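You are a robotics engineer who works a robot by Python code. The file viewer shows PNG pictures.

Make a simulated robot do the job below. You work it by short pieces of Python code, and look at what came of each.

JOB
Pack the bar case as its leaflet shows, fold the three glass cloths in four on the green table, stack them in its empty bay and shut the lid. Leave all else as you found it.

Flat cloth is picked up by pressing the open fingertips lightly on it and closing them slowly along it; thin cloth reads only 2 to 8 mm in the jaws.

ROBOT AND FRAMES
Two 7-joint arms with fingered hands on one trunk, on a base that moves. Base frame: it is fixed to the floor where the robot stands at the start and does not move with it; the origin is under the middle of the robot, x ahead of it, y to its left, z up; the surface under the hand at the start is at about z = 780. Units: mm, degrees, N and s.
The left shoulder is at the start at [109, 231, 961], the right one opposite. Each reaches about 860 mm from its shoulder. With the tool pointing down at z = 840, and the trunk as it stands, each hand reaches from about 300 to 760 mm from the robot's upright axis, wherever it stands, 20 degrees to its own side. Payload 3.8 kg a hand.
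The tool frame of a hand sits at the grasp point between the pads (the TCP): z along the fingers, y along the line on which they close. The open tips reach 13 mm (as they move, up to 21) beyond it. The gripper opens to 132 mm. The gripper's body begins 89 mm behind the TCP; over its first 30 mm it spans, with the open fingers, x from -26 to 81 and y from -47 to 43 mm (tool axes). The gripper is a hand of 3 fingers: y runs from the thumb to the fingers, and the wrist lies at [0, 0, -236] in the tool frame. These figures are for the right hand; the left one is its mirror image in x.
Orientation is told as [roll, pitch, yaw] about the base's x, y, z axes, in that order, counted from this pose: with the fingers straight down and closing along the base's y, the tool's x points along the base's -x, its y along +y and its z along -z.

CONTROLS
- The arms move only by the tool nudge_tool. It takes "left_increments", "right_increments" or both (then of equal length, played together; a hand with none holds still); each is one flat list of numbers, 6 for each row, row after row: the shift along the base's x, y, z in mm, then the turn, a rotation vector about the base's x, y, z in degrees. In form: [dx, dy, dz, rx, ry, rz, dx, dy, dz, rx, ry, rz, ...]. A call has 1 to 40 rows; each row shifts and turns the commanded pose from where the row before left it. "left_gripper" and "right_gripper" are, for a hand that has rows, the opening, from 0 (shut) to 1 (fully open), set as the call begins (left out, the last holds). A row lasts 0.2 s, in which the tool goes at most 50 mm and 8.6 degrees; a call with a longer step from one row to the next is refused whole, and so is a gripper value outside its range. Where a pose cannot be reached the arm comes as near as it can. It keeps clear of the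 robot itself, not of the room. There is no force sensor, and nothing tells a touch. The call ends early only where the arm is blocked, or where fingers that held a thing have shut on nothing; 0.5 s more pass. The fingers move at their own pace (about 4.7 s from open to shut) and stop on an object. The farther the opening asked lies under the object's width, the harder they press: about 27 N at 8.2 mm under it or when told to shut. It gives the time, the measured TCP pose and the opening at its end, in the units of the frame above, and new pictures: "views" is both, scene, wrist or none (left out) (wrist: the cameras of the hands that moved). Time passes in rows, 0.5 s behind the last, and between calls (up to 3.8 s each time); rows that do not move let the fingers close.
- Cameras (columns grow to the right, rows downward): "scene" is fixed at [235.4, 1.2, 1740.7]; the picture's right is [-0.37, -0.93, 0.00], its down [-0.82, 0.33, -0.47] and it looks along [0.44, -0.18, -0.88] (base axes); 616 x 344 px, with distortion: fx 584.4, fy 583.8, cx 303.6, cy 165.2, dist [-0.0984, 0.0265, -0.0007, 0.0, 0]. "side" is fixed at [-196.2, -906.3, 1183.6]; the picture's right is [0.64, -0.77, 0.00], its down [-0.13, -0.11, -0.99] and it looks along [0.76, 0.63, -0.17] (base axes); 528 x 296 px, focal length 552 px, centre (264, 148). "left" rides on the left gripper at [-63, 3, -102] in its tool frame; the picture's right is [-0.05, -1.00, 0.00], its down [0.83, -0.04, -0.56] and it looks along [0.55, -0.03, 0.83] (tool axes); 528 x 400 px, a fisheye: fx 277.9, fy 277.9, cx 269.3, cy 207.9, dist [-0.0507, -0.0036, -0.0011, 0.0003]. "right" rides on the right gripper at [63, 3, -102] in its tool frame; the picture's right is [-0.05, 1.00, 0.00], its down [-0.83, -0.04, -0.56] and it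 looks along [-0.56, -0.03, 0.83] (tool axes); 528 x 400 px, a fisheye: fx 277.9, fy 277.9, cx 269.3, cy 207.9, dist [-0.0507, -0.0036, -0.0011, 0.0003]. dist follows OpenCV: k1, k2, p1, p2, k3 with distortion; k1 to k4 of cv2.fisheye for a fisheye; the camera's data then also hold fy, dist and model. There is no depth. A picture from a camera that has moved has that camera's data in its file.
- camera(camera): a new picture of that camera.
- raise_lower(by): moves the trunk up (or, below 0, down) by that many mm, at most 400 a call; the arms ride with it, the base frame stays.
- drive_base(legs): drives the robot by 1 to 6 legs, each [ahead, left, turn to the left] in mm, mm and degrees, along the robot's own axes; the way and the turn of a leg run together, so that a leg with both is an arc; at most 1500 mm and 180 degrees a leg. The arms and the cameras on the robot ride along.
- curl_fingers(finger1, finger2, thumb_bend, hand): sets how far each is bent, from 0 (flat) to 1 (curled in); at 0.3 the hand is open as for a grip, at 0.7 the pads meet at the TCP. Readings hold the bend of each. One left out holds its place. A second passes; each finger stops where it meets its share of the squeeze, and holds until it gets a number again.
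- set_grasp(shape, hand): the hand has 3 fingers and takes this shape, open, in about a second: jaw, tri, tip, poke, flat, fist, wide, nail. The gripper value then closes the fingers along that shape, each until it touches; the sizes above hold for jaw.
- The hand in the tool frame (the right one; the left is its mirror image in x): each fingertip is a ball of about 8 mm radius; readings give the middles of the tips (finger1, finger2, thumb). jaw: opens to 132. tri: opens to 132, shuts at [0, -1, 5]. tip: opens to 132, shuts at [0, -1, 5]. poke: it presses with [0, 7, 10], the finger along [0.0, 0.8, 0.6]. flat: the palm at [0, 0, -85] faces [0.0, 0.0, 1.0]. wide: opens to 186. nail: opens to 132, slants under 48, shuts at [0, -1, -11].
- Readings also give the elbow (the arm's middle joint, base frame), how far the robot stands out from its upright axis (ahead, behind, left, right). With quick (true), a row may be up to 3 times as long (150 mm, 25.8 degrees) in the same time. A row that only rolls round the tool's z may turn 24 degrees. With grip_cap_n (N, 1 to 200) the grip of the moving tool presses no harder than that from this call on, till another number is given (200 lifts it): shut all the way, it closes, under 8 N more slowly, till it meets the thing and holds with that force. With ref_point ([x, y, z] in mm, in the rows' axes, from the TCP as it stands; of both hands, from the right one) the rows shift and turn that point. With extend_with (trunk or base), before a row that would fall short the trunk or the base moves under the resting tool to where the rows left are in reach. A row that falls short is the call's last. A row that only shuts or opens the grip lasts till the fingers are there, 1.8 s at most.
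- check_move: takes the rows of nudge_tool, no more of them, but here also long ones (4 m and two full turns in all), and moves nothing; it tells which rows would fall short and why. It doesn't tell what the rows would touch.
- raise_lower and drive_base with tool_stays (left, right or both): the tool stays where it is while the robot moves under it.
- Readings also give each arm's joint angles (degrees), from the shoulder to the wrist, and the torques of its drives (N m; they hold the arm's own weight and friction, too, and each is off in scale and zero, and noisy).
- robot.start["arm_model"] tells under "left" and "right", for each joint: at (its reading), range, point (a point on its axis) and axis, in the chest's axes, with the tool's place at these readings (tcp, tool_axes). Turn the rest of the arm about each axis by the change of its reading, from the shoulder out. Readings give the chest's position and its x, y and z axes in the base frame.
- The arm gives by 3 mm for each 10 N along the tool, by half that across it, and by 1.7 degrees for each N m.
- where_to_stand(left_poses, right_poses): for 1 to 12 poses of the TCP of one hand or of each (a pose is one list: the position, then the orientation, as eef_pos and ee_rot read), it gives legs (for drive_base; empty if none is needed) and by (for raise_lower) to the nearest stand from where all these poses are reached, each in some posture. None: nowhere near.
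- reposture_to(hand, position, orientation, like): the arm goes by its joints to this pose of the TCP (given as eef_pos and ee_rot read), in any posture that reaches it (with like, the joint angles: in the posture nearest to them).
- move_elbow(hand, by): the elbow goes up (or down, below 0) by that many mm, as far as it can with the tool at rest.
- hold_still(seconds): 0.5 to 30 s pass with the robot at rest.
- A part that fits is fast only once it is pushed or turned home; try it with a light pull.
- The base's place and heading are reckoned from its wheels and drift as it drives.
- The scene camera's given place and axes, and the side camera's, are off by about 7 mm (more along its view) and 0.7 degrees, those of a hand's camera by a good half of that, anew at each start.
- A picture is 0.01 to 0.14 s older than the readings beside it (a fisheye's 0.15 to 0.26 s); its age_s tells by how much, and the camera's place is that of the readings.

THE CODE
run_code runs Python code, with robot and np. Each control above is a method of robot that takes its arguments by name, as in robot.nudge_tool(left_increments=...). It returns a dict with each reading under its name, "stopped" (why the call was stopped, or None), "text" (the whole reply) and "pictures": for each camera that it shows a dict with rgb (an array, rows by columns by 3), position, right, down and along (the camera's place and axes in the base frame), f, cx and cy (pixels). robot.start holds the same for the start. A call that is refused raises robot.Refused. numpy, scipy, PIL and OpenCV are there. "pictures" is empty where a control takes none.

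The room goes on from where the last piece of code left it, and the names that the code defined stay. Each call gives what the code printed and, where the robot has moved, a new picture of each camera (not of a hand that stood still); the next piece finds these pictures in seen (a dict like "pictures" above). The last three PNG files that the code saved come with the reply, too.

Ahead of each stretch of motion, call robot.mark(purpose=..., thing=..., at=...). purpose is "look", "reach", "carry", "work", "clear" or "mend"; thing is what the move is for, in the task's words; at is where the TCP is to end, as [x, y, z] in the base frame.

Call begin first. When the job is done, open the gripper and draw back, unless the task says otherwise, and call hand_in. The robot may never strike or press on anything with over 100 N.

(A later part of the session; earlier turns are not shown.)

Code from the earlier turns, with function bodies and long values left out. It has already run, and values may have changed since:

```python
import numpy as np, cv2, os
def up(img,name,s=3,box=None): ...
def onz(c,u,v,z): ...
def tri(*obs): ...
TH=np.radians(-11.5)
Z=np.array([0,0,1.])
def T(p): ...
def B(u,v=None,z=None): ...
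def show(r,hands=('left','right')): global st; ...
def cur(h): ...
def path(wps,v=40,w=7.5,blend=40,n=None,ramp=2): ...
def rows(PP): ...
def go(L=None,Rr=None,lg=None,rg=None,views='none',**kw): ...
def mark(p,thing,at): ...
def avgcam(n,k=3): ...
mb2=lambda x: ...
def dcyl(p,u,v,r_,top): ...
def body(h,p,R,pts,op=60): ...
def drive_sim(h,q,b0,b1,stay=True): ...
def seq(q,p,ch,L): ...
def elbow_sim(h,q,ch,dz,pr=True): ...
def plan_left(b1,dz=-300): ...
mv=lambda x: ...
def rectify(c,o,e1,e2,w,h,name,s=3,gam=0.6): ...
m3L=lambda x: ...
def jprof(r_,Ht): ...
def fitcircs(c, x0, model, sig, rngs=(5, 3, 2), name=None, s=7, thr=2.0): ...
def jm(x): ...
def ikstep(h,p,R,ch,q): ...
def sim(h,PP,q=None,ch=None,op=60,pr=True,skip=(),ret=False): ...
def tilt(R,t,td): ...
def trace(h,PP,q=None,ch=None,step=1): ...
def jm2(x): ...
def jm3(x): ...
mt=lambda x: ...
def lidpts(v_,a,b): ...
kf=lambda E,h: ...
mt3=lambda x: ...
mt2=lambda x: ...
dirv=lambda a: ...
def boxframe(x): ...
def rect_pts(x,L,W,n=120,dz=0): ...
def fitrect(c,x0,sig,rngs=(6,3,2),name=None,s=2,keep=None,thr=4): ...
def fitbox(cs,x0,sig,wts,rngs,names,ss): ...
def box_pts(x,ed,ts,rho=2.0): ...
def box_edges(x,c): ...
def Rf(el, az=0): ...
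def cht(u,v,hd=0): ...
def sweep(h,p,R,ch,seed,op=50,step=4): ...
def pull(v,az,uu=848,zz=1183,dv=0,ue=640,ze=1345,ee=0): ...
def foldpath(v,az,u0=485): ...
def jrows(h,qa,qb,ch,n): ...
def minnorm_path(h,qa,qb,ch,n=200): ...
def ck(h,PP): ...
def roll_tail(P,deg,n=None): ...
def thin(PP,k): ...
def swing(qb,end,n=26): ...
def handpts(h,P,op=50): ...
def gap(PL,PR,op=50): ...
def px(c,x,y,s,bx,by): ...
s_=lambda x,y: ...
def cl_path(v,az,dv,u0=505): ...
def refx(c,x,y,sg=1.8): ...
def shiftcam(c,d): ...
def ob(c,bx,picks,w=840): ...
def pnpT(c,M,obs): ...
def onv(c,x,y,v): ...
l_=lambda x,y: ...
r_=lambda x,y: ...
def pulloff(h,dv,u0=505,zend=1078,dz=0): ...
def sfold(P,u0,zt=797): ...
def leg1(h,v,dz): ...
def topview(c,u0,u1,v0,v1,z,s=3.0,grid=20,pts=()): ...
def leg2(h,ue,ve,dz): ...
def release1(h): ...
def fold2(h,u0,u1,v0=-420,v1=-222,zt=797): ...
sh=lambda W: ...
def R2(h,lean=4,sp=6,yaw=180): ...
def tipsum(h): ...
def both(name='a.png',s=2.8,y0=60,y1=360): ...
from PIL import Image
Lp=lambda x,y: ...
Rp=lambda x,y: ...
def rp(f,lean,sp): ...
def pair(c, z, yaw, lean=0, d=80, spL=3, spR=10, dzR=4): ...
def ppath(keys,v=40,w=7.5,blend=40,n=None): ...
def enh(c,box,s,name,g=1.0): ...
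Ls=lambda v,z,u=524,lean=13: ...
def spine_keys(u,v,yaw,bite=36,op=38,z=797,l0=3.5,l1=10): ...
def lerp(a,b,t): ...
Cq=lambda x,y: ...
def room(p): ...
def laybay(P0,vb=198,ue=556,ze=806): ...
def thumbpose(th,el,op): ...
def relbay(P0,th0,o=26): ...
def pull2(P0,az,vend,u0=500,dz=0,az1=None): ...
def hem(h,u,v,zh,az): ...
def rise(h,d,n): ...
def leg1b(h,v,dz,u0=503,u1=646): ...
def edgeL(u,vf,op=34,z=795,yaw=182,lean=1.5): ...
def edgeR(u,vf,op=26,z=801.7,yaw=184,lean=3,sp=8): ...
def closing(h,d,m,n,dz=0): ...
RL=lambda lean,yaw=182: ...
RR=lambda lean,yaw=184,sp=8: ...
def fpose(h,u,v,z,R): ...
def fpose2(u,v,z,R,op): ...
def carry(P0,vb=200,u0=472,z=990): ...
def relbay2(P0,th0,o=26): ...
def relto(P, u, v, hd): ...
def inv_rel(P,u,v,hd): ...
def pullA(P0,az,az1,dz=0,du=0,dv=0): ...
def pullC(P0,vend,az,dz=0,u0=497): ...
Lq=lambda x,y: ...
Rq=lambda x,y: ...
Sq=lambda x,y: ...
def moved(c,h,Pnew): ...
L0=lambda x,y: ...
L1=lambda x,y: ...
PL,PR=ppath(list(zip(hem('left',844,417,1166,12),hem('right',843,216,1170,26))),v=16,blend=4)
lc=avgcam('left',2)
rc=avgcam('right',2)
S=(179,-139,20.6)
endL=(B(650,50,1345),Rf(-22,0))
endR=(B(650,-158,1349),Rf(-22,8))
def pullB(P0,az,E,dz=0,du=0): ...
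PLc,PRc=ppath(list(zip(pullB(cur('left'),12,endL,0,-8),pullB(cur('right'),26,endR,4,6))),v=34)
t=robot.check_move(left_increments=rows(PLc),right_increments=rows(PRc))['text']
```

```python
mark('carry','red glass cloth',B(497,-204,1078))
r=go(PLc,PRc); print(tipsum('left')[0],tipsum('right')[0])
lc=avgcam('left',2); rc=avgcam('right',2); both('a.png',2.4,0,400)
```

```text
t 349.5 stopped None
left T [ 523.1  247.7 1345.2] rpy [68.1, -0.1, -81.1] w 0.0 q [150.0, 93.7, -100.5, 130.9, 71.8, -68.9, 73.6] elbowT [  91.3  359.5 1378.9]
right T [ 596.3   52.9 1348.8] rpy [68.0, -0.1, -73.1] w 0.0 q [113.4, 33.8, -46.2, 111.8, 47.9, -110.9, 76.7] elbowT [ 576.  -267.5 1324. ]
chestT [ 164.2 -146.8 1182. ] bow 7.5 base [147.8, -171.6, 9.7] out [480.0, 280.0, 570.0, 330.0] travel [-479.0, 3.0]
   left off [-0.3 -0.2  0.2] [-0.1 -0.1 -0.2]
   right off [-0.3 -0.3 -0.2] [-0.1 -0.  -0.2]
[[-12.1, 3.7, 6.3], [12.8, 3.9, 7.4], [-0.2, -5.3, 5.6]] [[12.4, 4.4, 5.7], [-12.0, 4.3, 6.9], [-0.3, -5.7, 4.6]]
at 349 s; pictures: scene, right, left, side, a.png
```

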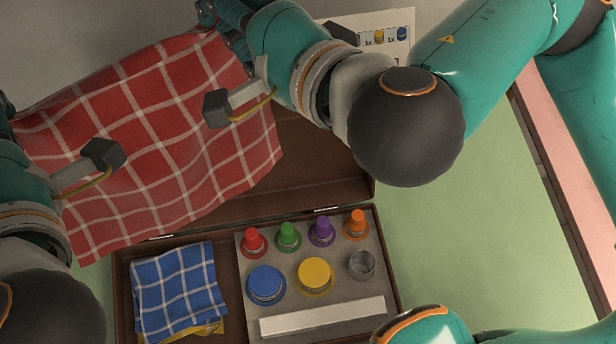

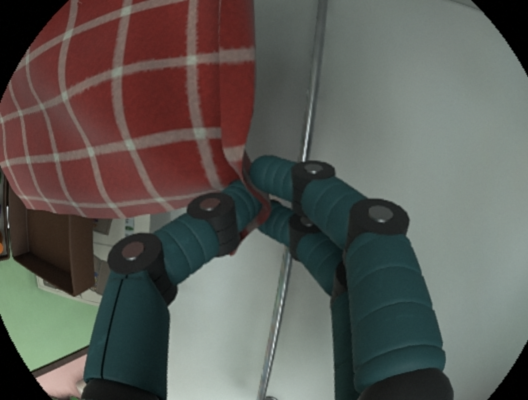

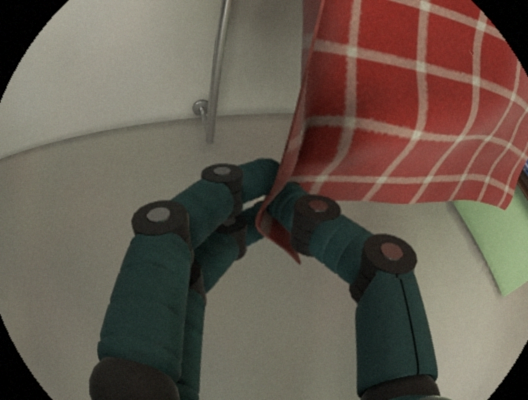

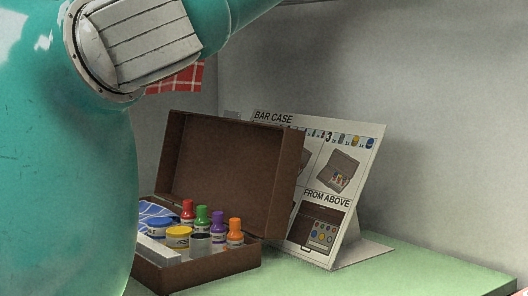

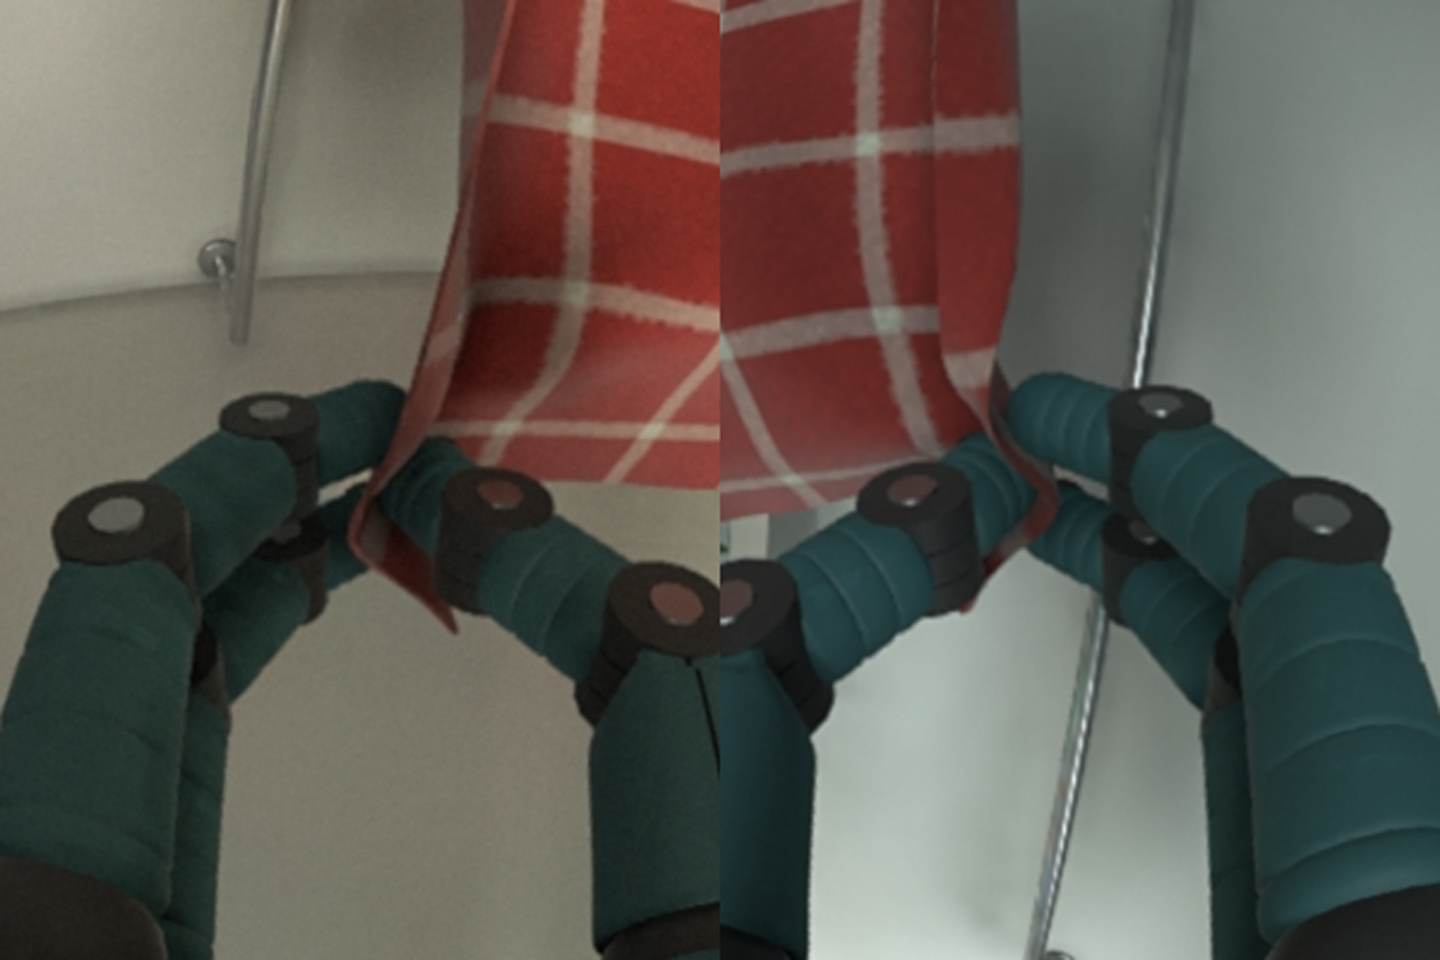

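```python
r=robot.drive_base(legs=[[2,-52,-20.5]]); show(r)
b_=r['robot x, y, heading']; print(T(np.array([b_[0],b_[1],0])),b_[2]-np.degrees(TH), r['stopped'])
def pullC(P0,vend,az,dz=0,u0=497):
    v_=T(P0[0])[1]; dv=vend-v_
    return [P0,(B(598,v_+dv*0.12,1332+dz),Rf(-38,az)),(B(555,v_+dv*0.6,1250+dz),Rf(-60,az/2)),(B(u0+10,vend,1135+dz),Rf(-84,0)),(B(u0,vend,1078+dz),Rf(-90,0))]
PLd,PRd=ppath(list(zip(pullC(cur('left'),-204,0),pullC(cur('right'),-414,8,4))),v=34); sim('left',PLd,op=5); sim('right',PRd,op=5)
print([round(float(np.linalg.norm(a[0]-b[0]))) for a,b in zip(PLd,PRd)])
t=robot.check_move(left_increments=rows(PLd),right_increments=rows(PRd))['text']; print(t[:300])
```

```text
t 355.2 stopped None
left T [ 650.6   48.1 1344.5] rpy [67.9, 0.0, -101.9] w 0.0 q [150.1, 93.7, -100.5, 130.8, 72.0, -69.0, 73.3] elbowT [ 286.7  306.3 1378.8]
right T [ 650.3 -160.5 1348.7] rpy [67.9, -0.1, -93.9] w 0.0 q [113.4, 33.7, -46.1, 111.6, 47.9, -110.9, 76.5] elbowT [ 516.5 -452.2 1324. ]
chestT [ 174.6 -193.6 1182. ] bow 7.6 base [145.9, -225.3, -11.0] out [480.0, 280.0, 570.0, 330.0] travel [-479.0, 2.0]
[ 187.9 -191.7    0. ] 0.5 None
left 15 rows err 0.0 q [131.  41. -94. 114. 123. -70.  90.] elb [ 472.   82. 1400.] margin [18. 54. 48. 14. 41. 32. 82.] dq 9 {}
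right 15 rows err 0.0 q [100.  84. -67. 133. 114. -91.  73.] elb [ 383. -690. 1299.] margin [48. 59. 80. 11. 48.  5. 87.] dq 12 {}
[209, 209, 209, 209, 209, 209, 209, 209, 209, 210, 210, 210, 210, 210, 210, 210]
every row is in reach
left fingertips at the last pose, as now bent (base frame): [[448.0, -311.0, 1072.0], [453.0, -288.0, 1071.0], [442.0, -298.0, 1073.0]]
right fingertips at the last pose, as now bent (base frame): [[412.0, -494.0, 1076.0], [406.0, -517.0, 1076.0], [398.0, -503.0, 1077.0]]
at 355 s; pictures: scene, right, left, side
```

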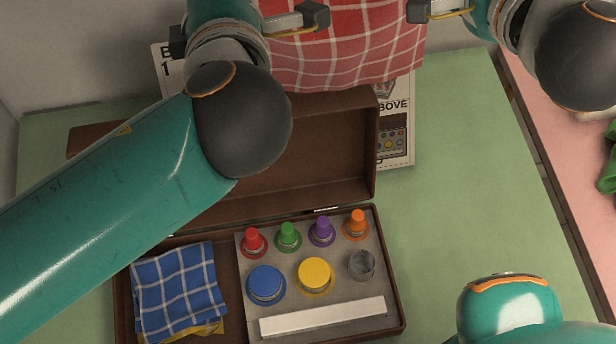

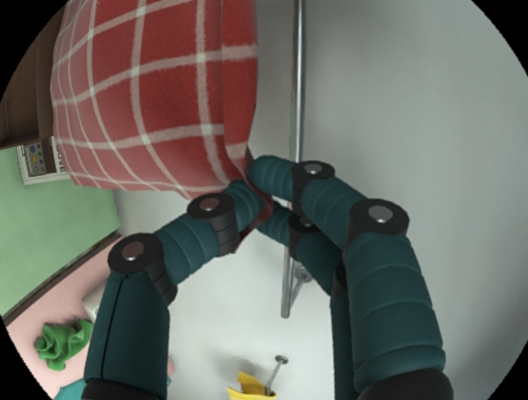

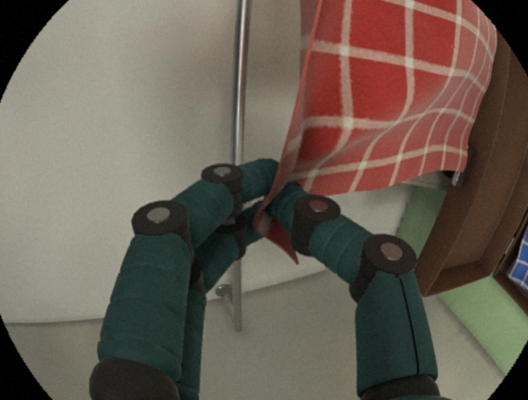

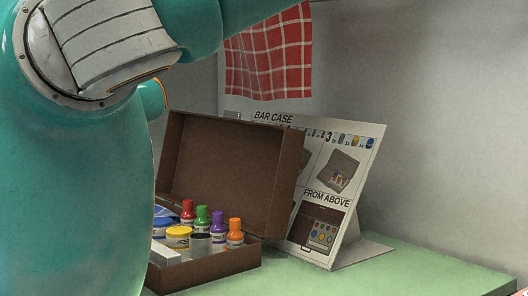

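```python
r=go(PLd,PRd); print(tipsum('left')[0],tipsum('right')[0])
lc=avgcam('left',2); rc=avgcam('right',2); sd=avgcam('side',4); sc=avgcam('scene',4); both('a.png',2.4,0,400); up(sd['rgb'],'c.png',4,(140,60,420,296)); up(sc['rgb'],'b.png',5,(400,150,616,320))
```

```text
t 362.6 stopped None
left T [ 496.8 -203.7 1078.5] rpy [0.1, 0.0, -101.4] w 0.0 q [132.5, 41.2, -95.3, 113.8, 123.5, -69.1, 89.2] elbowT [ 467.4   79.8 1406. ]
right T [ 496.2 -413.7 1082.6] rpy [0.1, -0.1, -101.5] w 0.0 q [95.7, 82.6, -62.0, 132.6, 113.4, -93.5, 73.6] elbowT [ 386.2 -690.  1289.1]
chestT [ 173.6 -193.3 1182.3] bow 7.4 base [145.8, -225.3, -11.1] out [370.0, 280.0, 340.0, 560.0] travel [-479.0, 2.0]
   left off [-0.2  0.3  0.5] [-0.  -0.1  0.1]
   right off [-0.8  0.3  0.6] [-0.1 -0.1  0. ]
[[-12.0, 4.7, 6.1], [11.5, 3.7, 6.6], [-0.6, -5.6, 3.7]] [[12.4, 4.4, 5.7], [-11.8, 3.9, 7.0], [-0.3, -5.7, 4.6]]
at 363 s; pictures: scene, right, left, side, a.png, c.png, b.png
```

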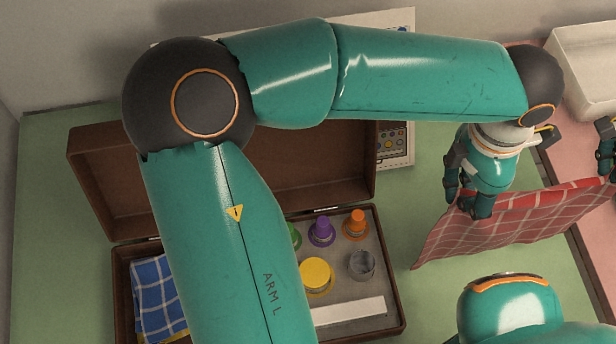

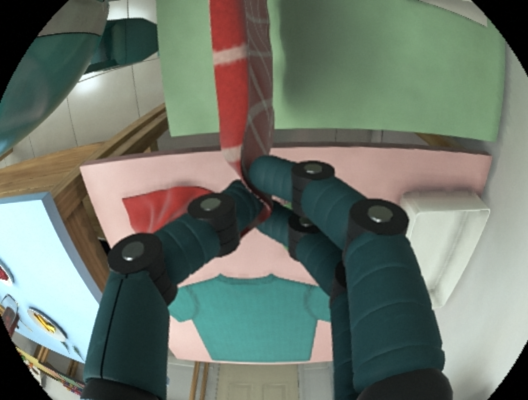

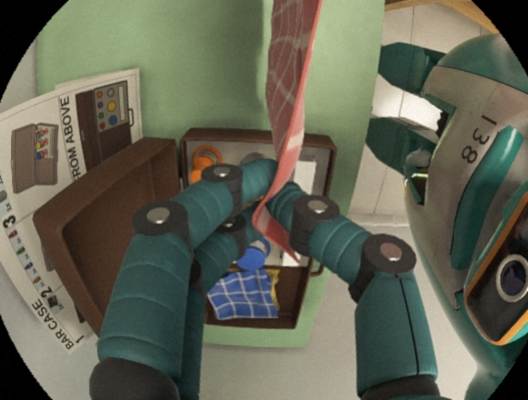

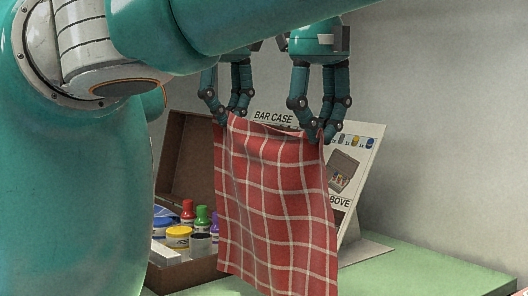

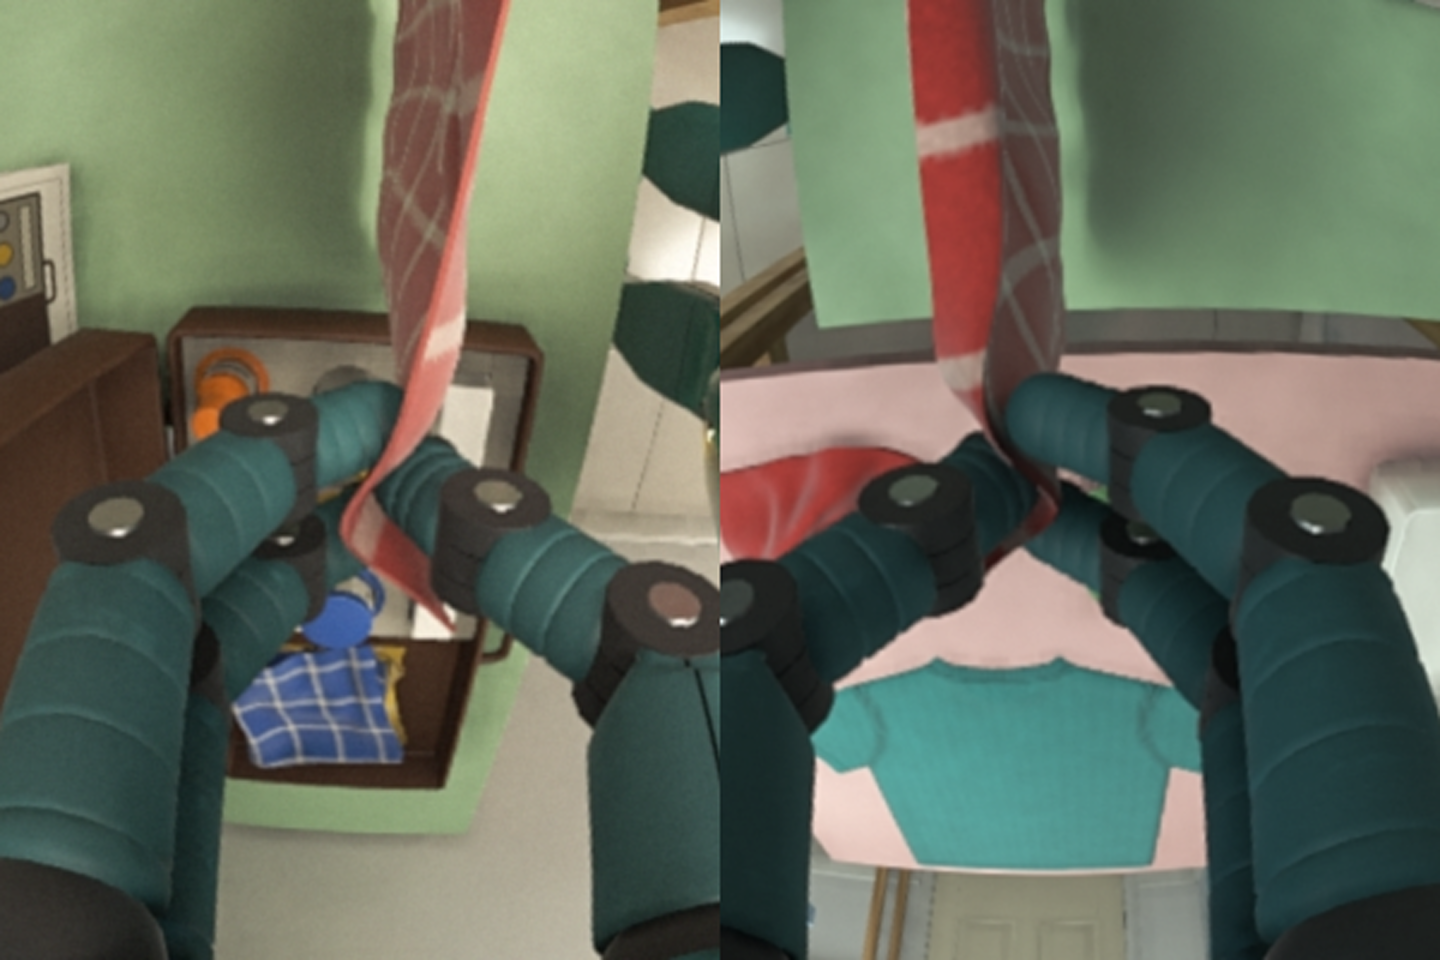

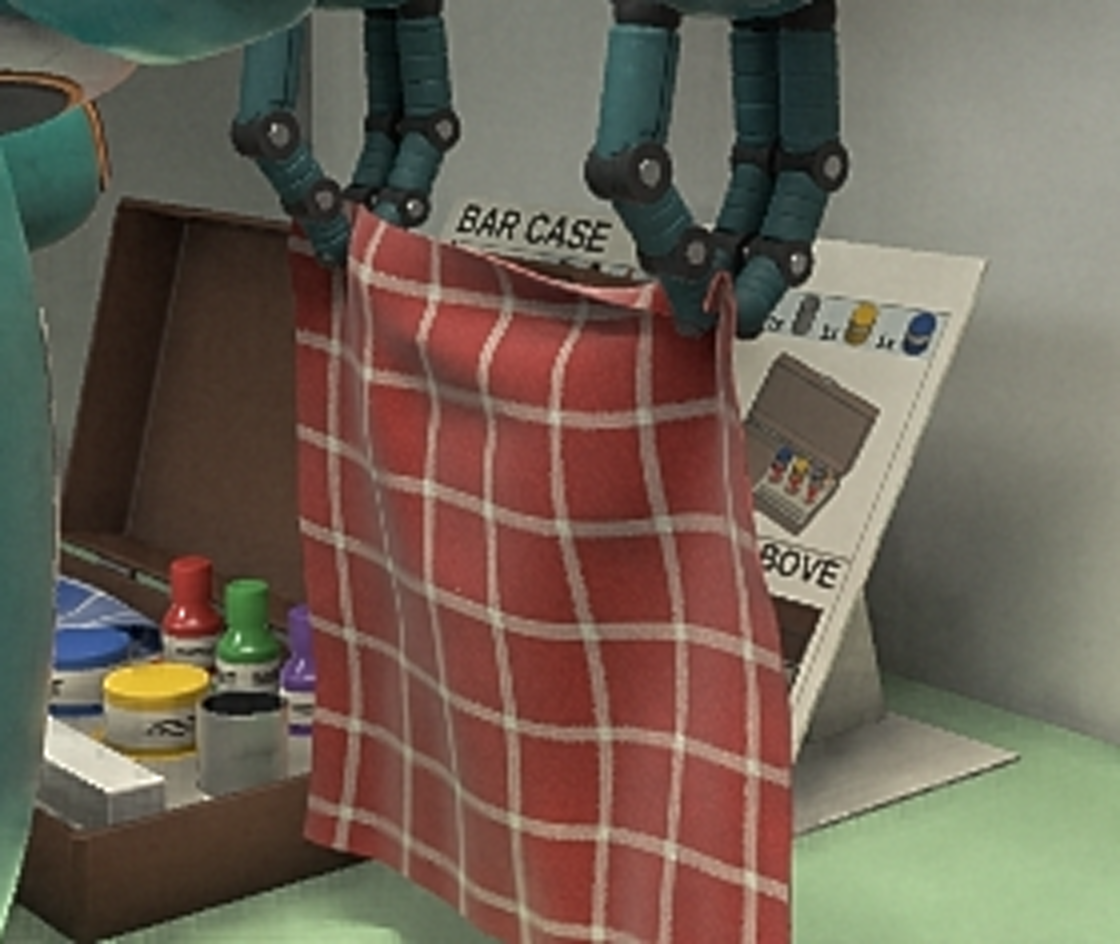

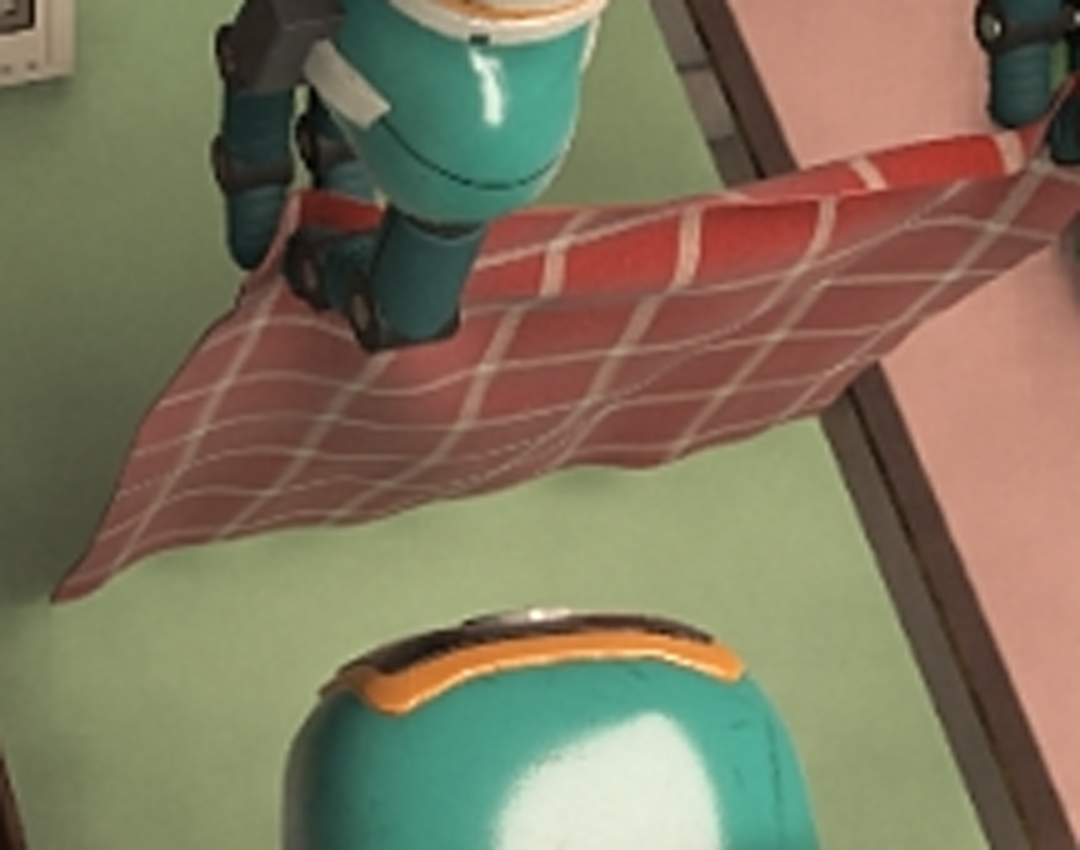

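```python
Sq=lambda x,y: px(sd,x,y,4,140,60)
o=tri(Sq(306,838),px(sc,52,602,5,400,150)); print(T(o[0]),o[1])
for xy in [(52,602),(160,550),(370,520),(580,465),(640,467),(820,415)]: print(T(onz(*px(sc,*xy,5,400,150),822)).round(0))
WL=leg1b('left',-206,0,494,643); WR=leg1b('right',-416,4,494,643)
n=len(path(WL,v=18))-1; PL=path(WL,n=n); PR=path(WR,n=n); sim('left',PL,op=5); sim('right',PR,op=5)
t=robot.check_move(left_increments=rows(PL),right_increments=rows(PR))['text']; print(n,t[:100])
```

```text
[ 488.9 -177.6  817.9] [0.7, 0.7]
[ 488. -177.  822.]
[ 499. -217.  822.]
[ 495. -289.  822.]
[ 500. -366.  822.]
[ 495. -386.  822.]
[ 501. -454.  822.]
left 16 rows err 0.0 q [ 112.   27. -107.   87.  108.  -60.   74.] elb [ 530.   37. 1278.] margin [38. 50. 40. 29. 41. 47. 81.] dq 3 {'lid': (23, 'block', 16)}
right 16 rows err 0.0 q [ 79.  65. -74. 106.  86. -80.  58.] elb [ 455. -650. 1192.] margin [75. 64. 73. 10. 51. 22. 98.] dq 3 {}
16 every row is in reach
left fingertips at the last pose, as now bent (base frame): [[592.0, -343.0, 8
at 364 s; pictures: scene, side
```

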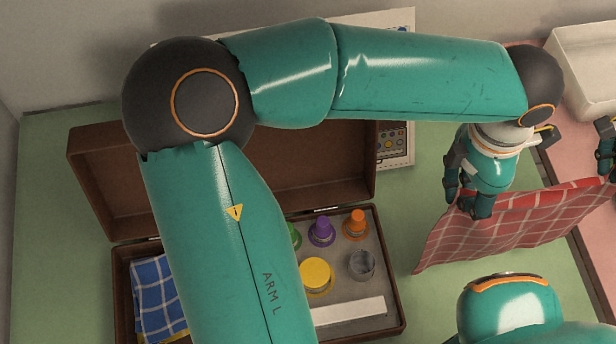

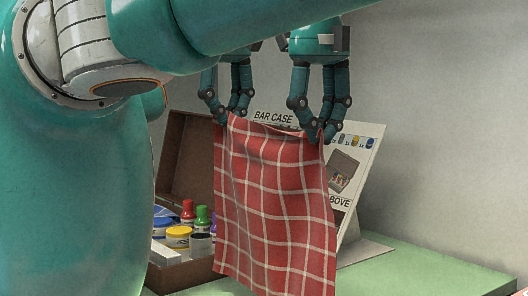

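```python
WL=leg1b('left',-205,0,498,645); WR=leg1b('right',-415,4,498,645)
n=len(path(WL,v=18))-1; PL=path(WL,n=n); PR=path(WR,n=n)
mark('work','red glass cloth',B(540,-202,806))
r=go(PL,PR)
sc=avgcam('scene',4); sd=avgcam('side',4); lc=avgcam('left',2); rc=avgcam('right',2)
topview(sc,440,700,-490,-150,783,3).save('a.png'); up(sd['rgb'],'c.png',5,(180,160,420,296))
Image.fromarray(np.hstack([np.array(topview(lc,440,700,-330,-150,783,3)),np.array(topview(rc,440,700,-490,-310,787,3))])).save('b.png')
```

```text
t 367.7 stopped None
left T [ 645.  -204.8  902.2] rpy [1.8, -0.1, -101.6] w 0.0 q [111.4, 27.5, -107.3, 86.4, 108.6, -59.7, 73.2] elbowT [ 530.8   38.6 1277.1]
right T [ 645.3 -415.   906.4] rpy [1.9, -0.1, -101.5] w 0.0 q [80.4, 64.4, -75.9, 105.1, 86.9, -79.0, 58.3] elbowT [ 457.3 -647.8 1195.2]
chestT [ 173.9 -193.1 1182.2] bow 7.4 base [145.8, -225.3, -11.1] out [500.0, 280.0, 310.0, 530.0] travel [-479.0, 2.0]
   left off [-0.   0.2 -0.8] [-0.1  0.2 -0.1]
   right off [ 0.3  0.  -0.6] [-0.1  0.1 -0. ]
at 368 s; pictures: scene, right, left, side, a.png, c.png, b.png
```

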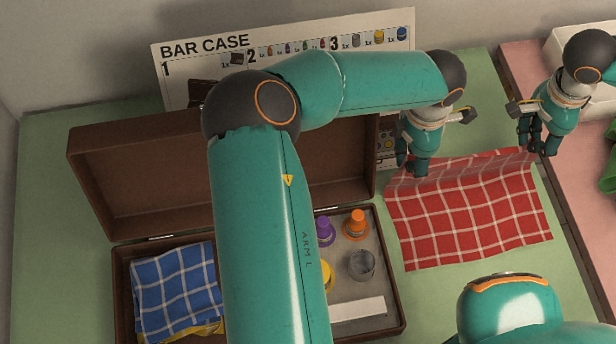

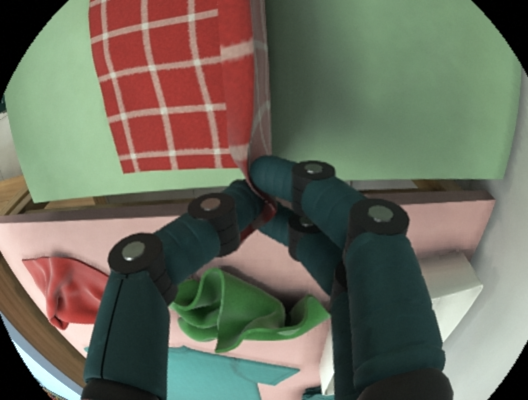

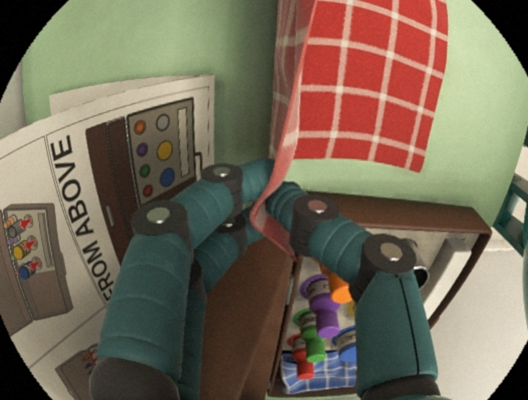

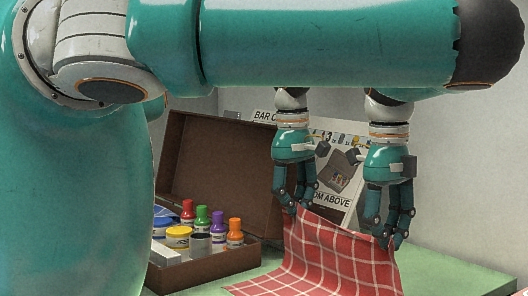

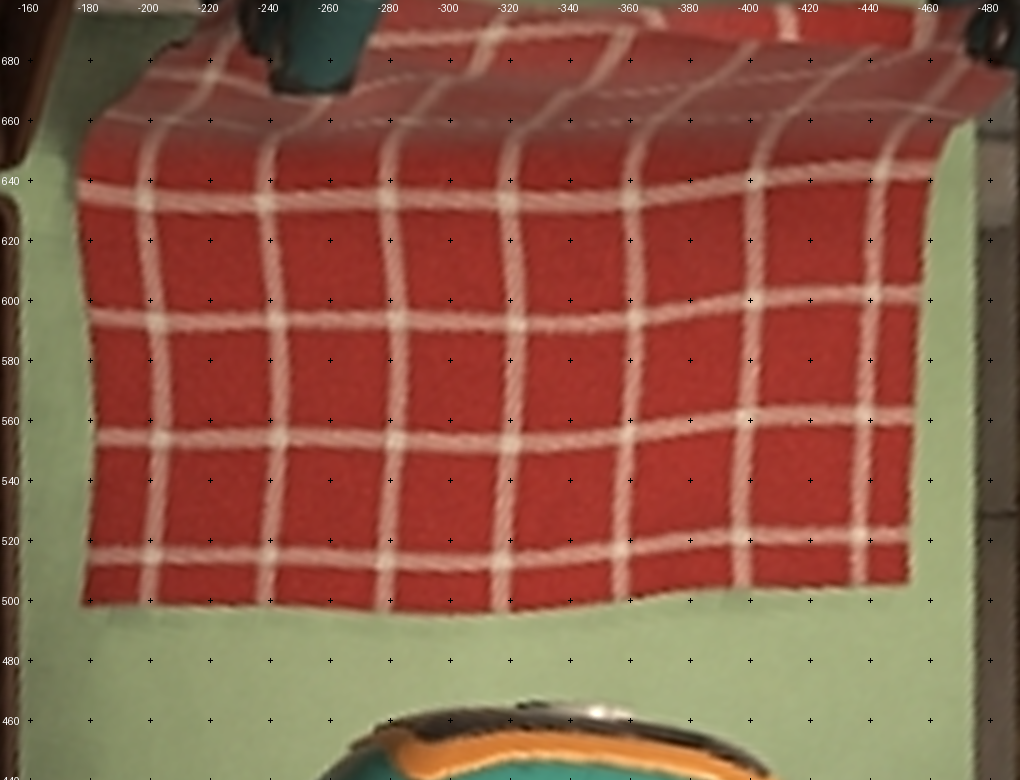

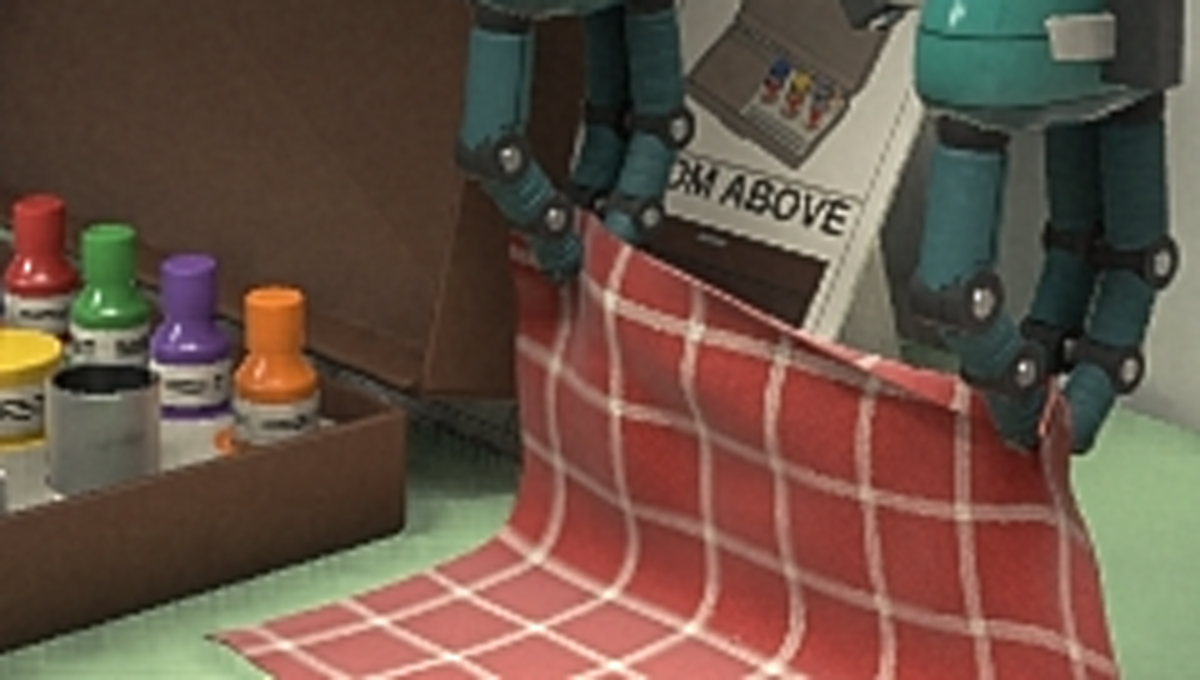

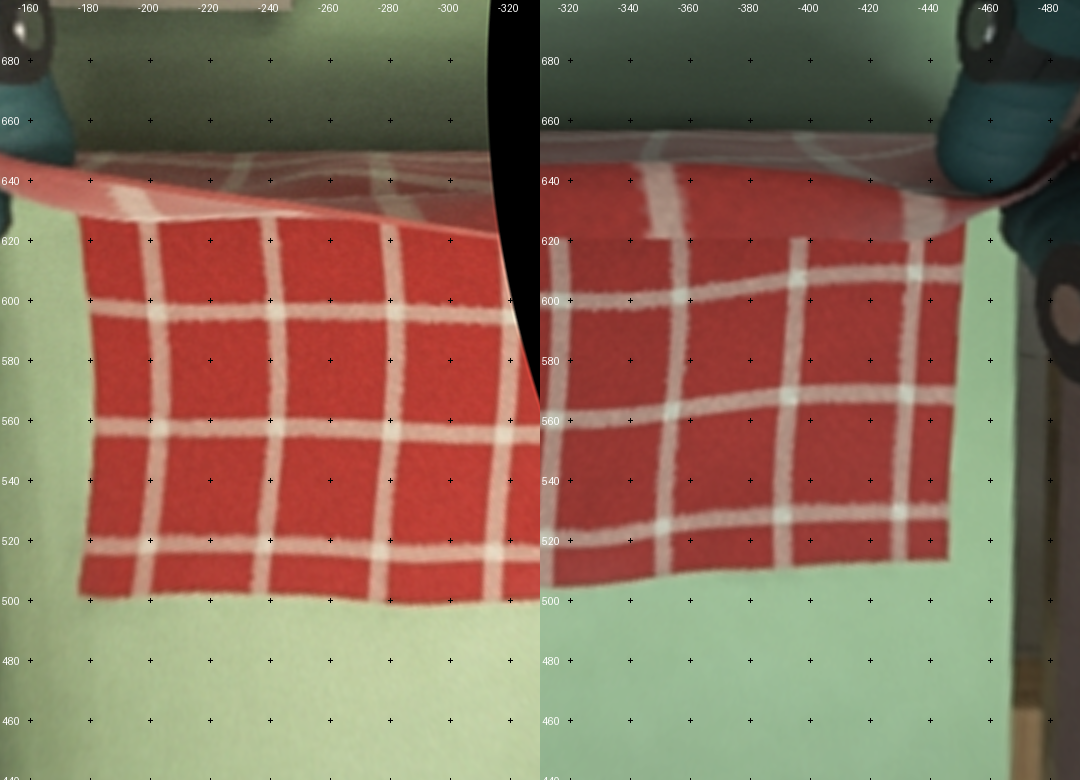

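```python
WL=leg2('left',540,-199.5,0); WR=leg2('right',555,-409.5,3)
n=len(path(WL,v=14,blend=20))-1; PL=path(WL,n=n,blend=20); PR=path(WR,n=n,blend=20); sim('left',PL,op=5); sim('right',PR,op=5)
t=robot.check_move(left_increments=rows(PL),right_increments=rows(PR))['text']; print(n,t[:100])
if t.startswith('every'):
    r=go(PL,PR)
    sc=avgcam('scene',4); sd=avgcam('side',4); lc=avgcam('left',2); rc=avgcam('right',2)
    topview(sc,440,700,-490,-150,785,3).save('a.png'); up(sd['rgb'],'c.png',5,(180,160,420,296))
    Image.fromarray(np.hstack([np.array(topview(lc,460,680,-330,-150,786,3.5)),np.array(topview(rc,460,680,-490,-310,790,3.5))])).save('b.png')
```

```text
left 13 rows err 0.0 q [ 112.   18. -120.  112.   67.  -49.  127.] elb [ 531.   -9. 1257.] margin [55. 41. 27. 32. 56. 56. 45.] dq 6 {'table': (7, 'fing', 13), 'case': (29, 'fing', 13), 'lid': (23, 'block', 1)}
right 13 rows err 0.0 q [ 65.  68. -83. 129.  50. -70.  85.] elb [ 418. -679. 1140.] margin [90. 78. 64. 15. 78. 36. 87.] dq 4 {'table': (10, 'fing', 13)}
13 every row is in reach
left fingertips at the last pose, as now bent (base frame): [[494.0, -317.0, 8
t 371.1 stopped None
left T [ 539.3 -200.   803.8] rpy [14.9, -0.1, -101.6] w 0.0 q [112.2, 17.8, -120.2, 112.3, 67.1, -48.7, 127.2] elbowT [ 531.6  -10.2 1258. ]
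right T [ 555.  -409.2  806.6] rpy [14.8, 0.3, -101.5] w 0.0 q [65.4, 67.9, -83.7, 129.4, 50.1, -69.3, 85.2] elbowT [ 418.8 -679.  1140.9]
chestT [ 174.9 -192.9 1181.5] bow 7.7 base [145.8, -225.3, -11.1] out [410.0, 280.0, 310.0, 560.0] travel [-479.0, 2.0]
   left off [-0.7 -0.5 -0.2] [-0.1  0.1 -0.1]
   right off [ 0.   0.3 -0.4] [0.3 0.1 0. ]
at 371 s; pictures: scene, right, left, side, a.png, c.png, b.png
```

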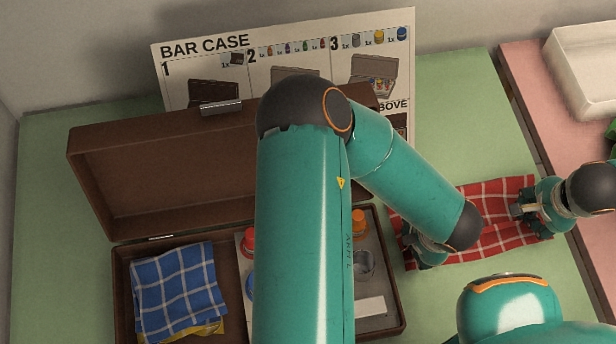

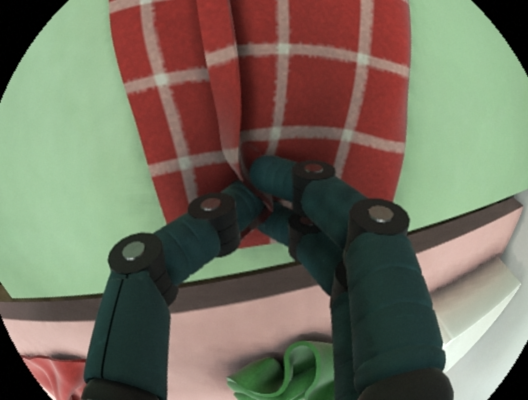

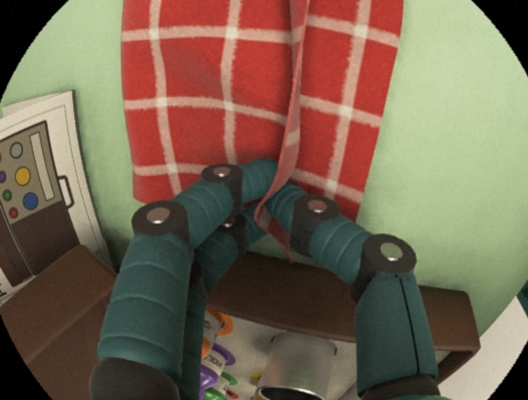

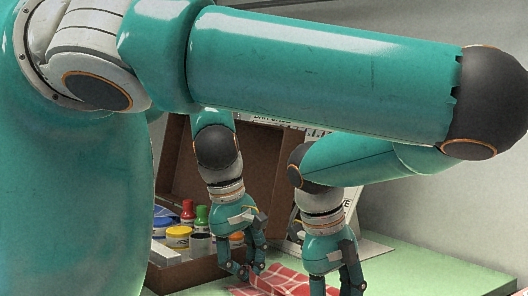

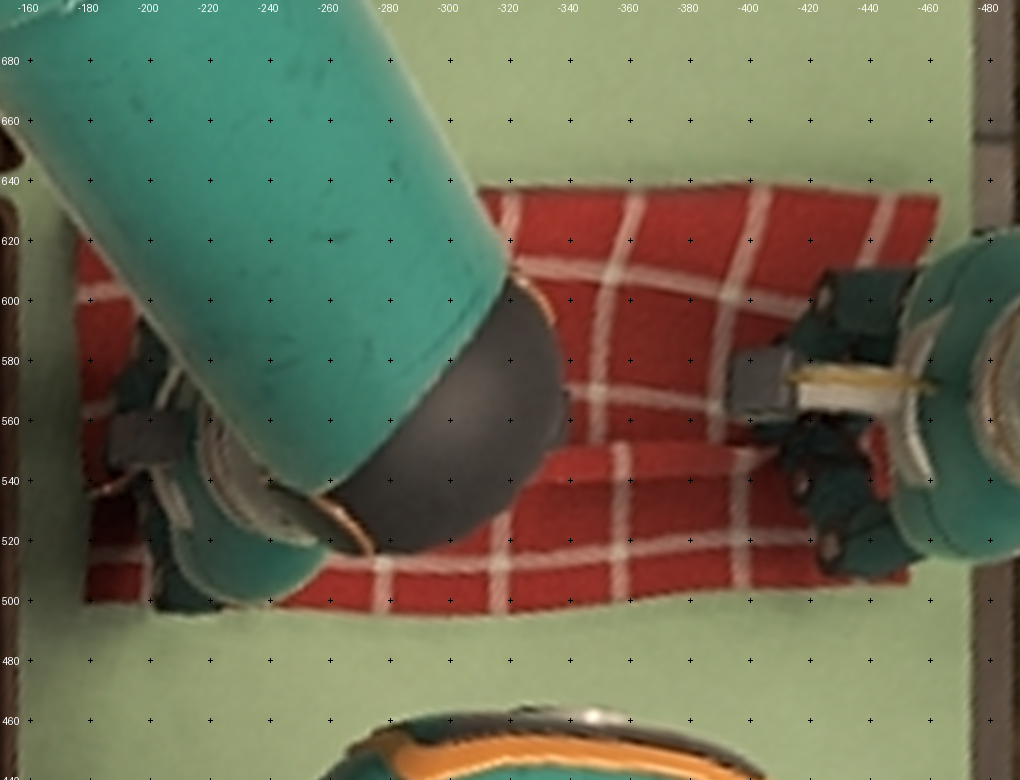

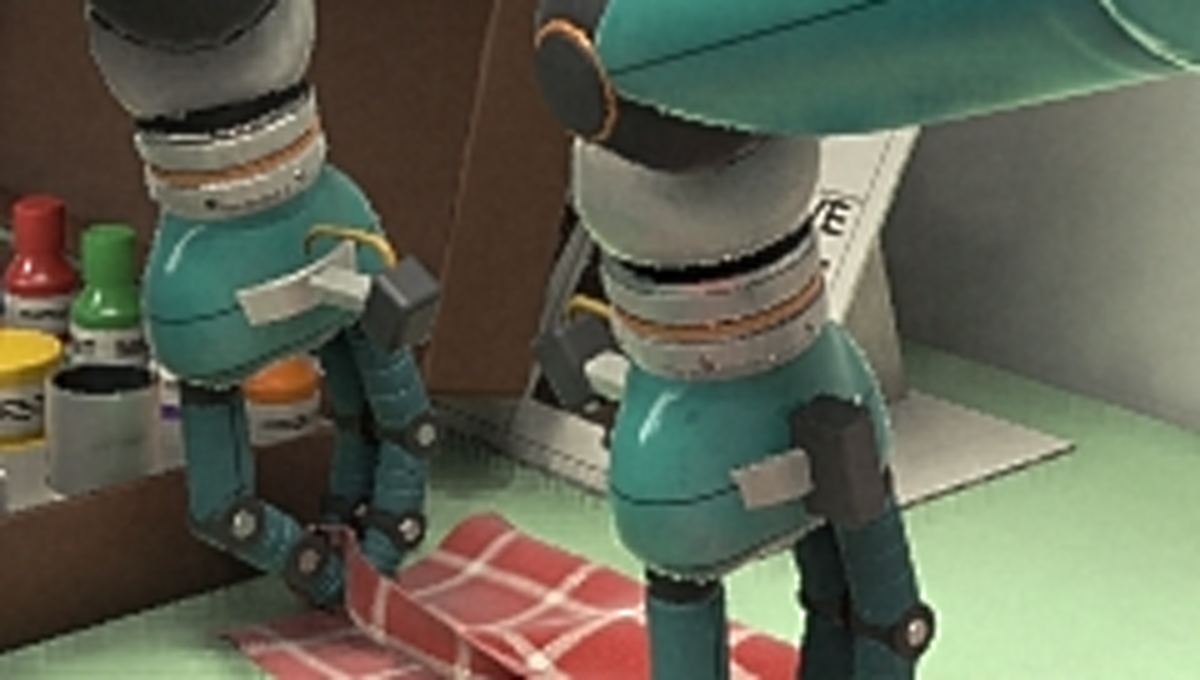

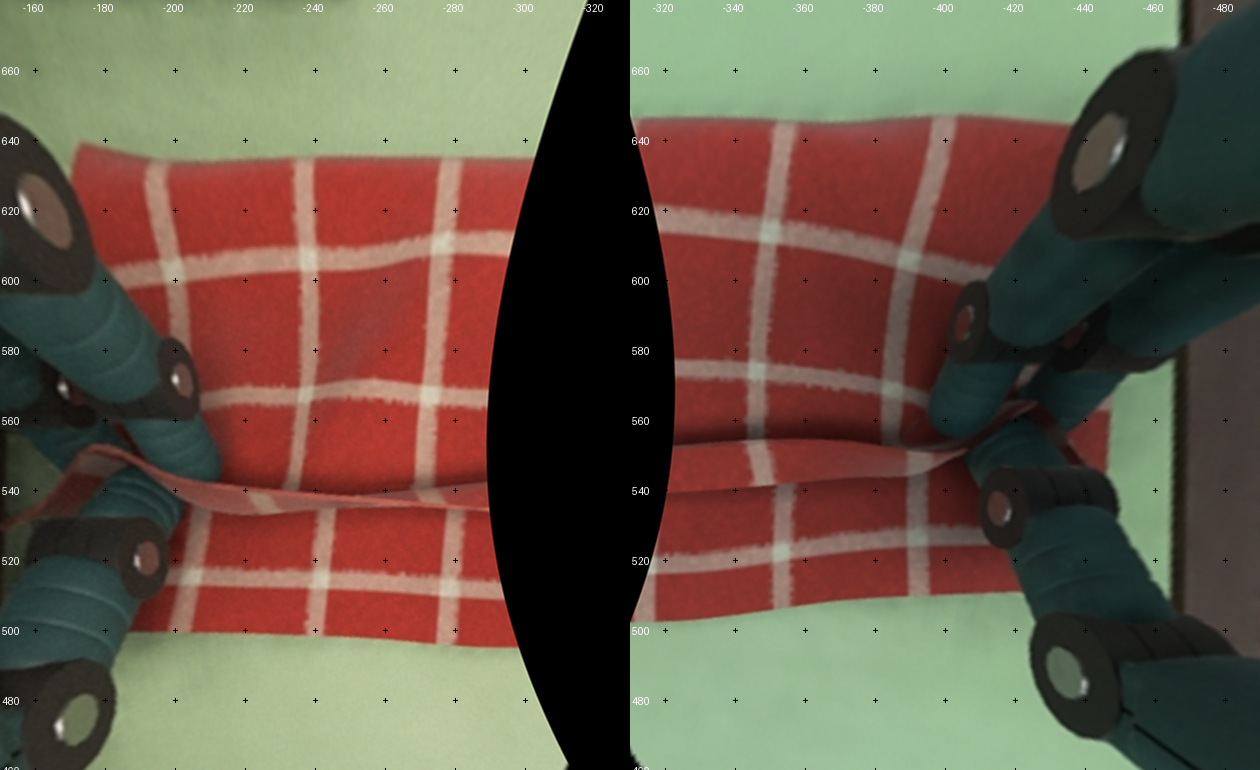

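```python
PL=release1('left'); PR=release1('right'); sim('left',PL,op=46); sim('right',PR,op=46)
t=robot.check_move(left_increments=rows(PL),right_increments=rows(PR))['text']; print(t[:100])
if t.startswith('every'):
    mark('clear','red glass cloth',PL[-1][0])
    r=go(PL,PR,lg=0.35,rg=0.35)
    sc=avgcam('scene',4); sd=avgcam('side',4); lc=avgcam('left',2); rc=avgcam('right',2)
    topview(sc,440,700,-490,-150,785,3).save('a.png'); up(sd['rgb'],'c.png',5,(180,160,420,296))
    Image.fromarray(np.hstack([np.array(topview(lc,460,680,-330,-150,786,3.5)),np.array(topview(rc,460,680,-490,-310,790,3.5))])).save('b.png')
```

```text
left 13 rows err 0.0 q [ 118.   20. -116.  121.   70.  -52.  131.] elb [ 522.   -8. 1298.] margin [52. 40. 27. 23. 94. 63. 39.] dq 2 {'table': (2, 'fing', 1), 'case': (30, 'fing', 1)}
right 13 rows err 0.0 q [ 68.  73. -81. 140.  54. -74.  89.] elb [ 408. -692. 1168.] margin [102.  74.  63.   4. 110.  41.  83.] dq 2 {'table': (5, 'fing', 1)}
every row is in reach
left fingertips at the last pose, as now bent (base frame): [[462.0, -310.0, 8
t 374.0 stopped None
left T [ 508.1 -199.8  853.2] rpy [14.9, -0.1, -101.6] w 45.2 q [118.1, 20.6, -115.8, 121.3, 70.5, -52.1, 130.6] elbowT [ 521.9   -7.  1298. ]
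right T [ 522.4 -409.1  855.5] rpy [14.8, 0.2, -101.5] w 46.5 q [67.8, 72.9, -80.5, 139.9, 54.3, -74.6, 88.5] elbowT [ 407.  -691.8 1166.9]
chestT [ 174.5 -192.8 1181.9] bow 7.6 base [145.8, -225.3, -11.1] out [400.0, 280.0, 300.0, 570.0] travel [-479.0, 2.0]
   left off [1.2 0.2 0.4] [0. 0. 0.]
   right off [-0.2  0.1 -0.1] [-0.1  0.  -0. ]
at 374 s; pictures: scene, right, left, side, a.png, c.png, b.png
```

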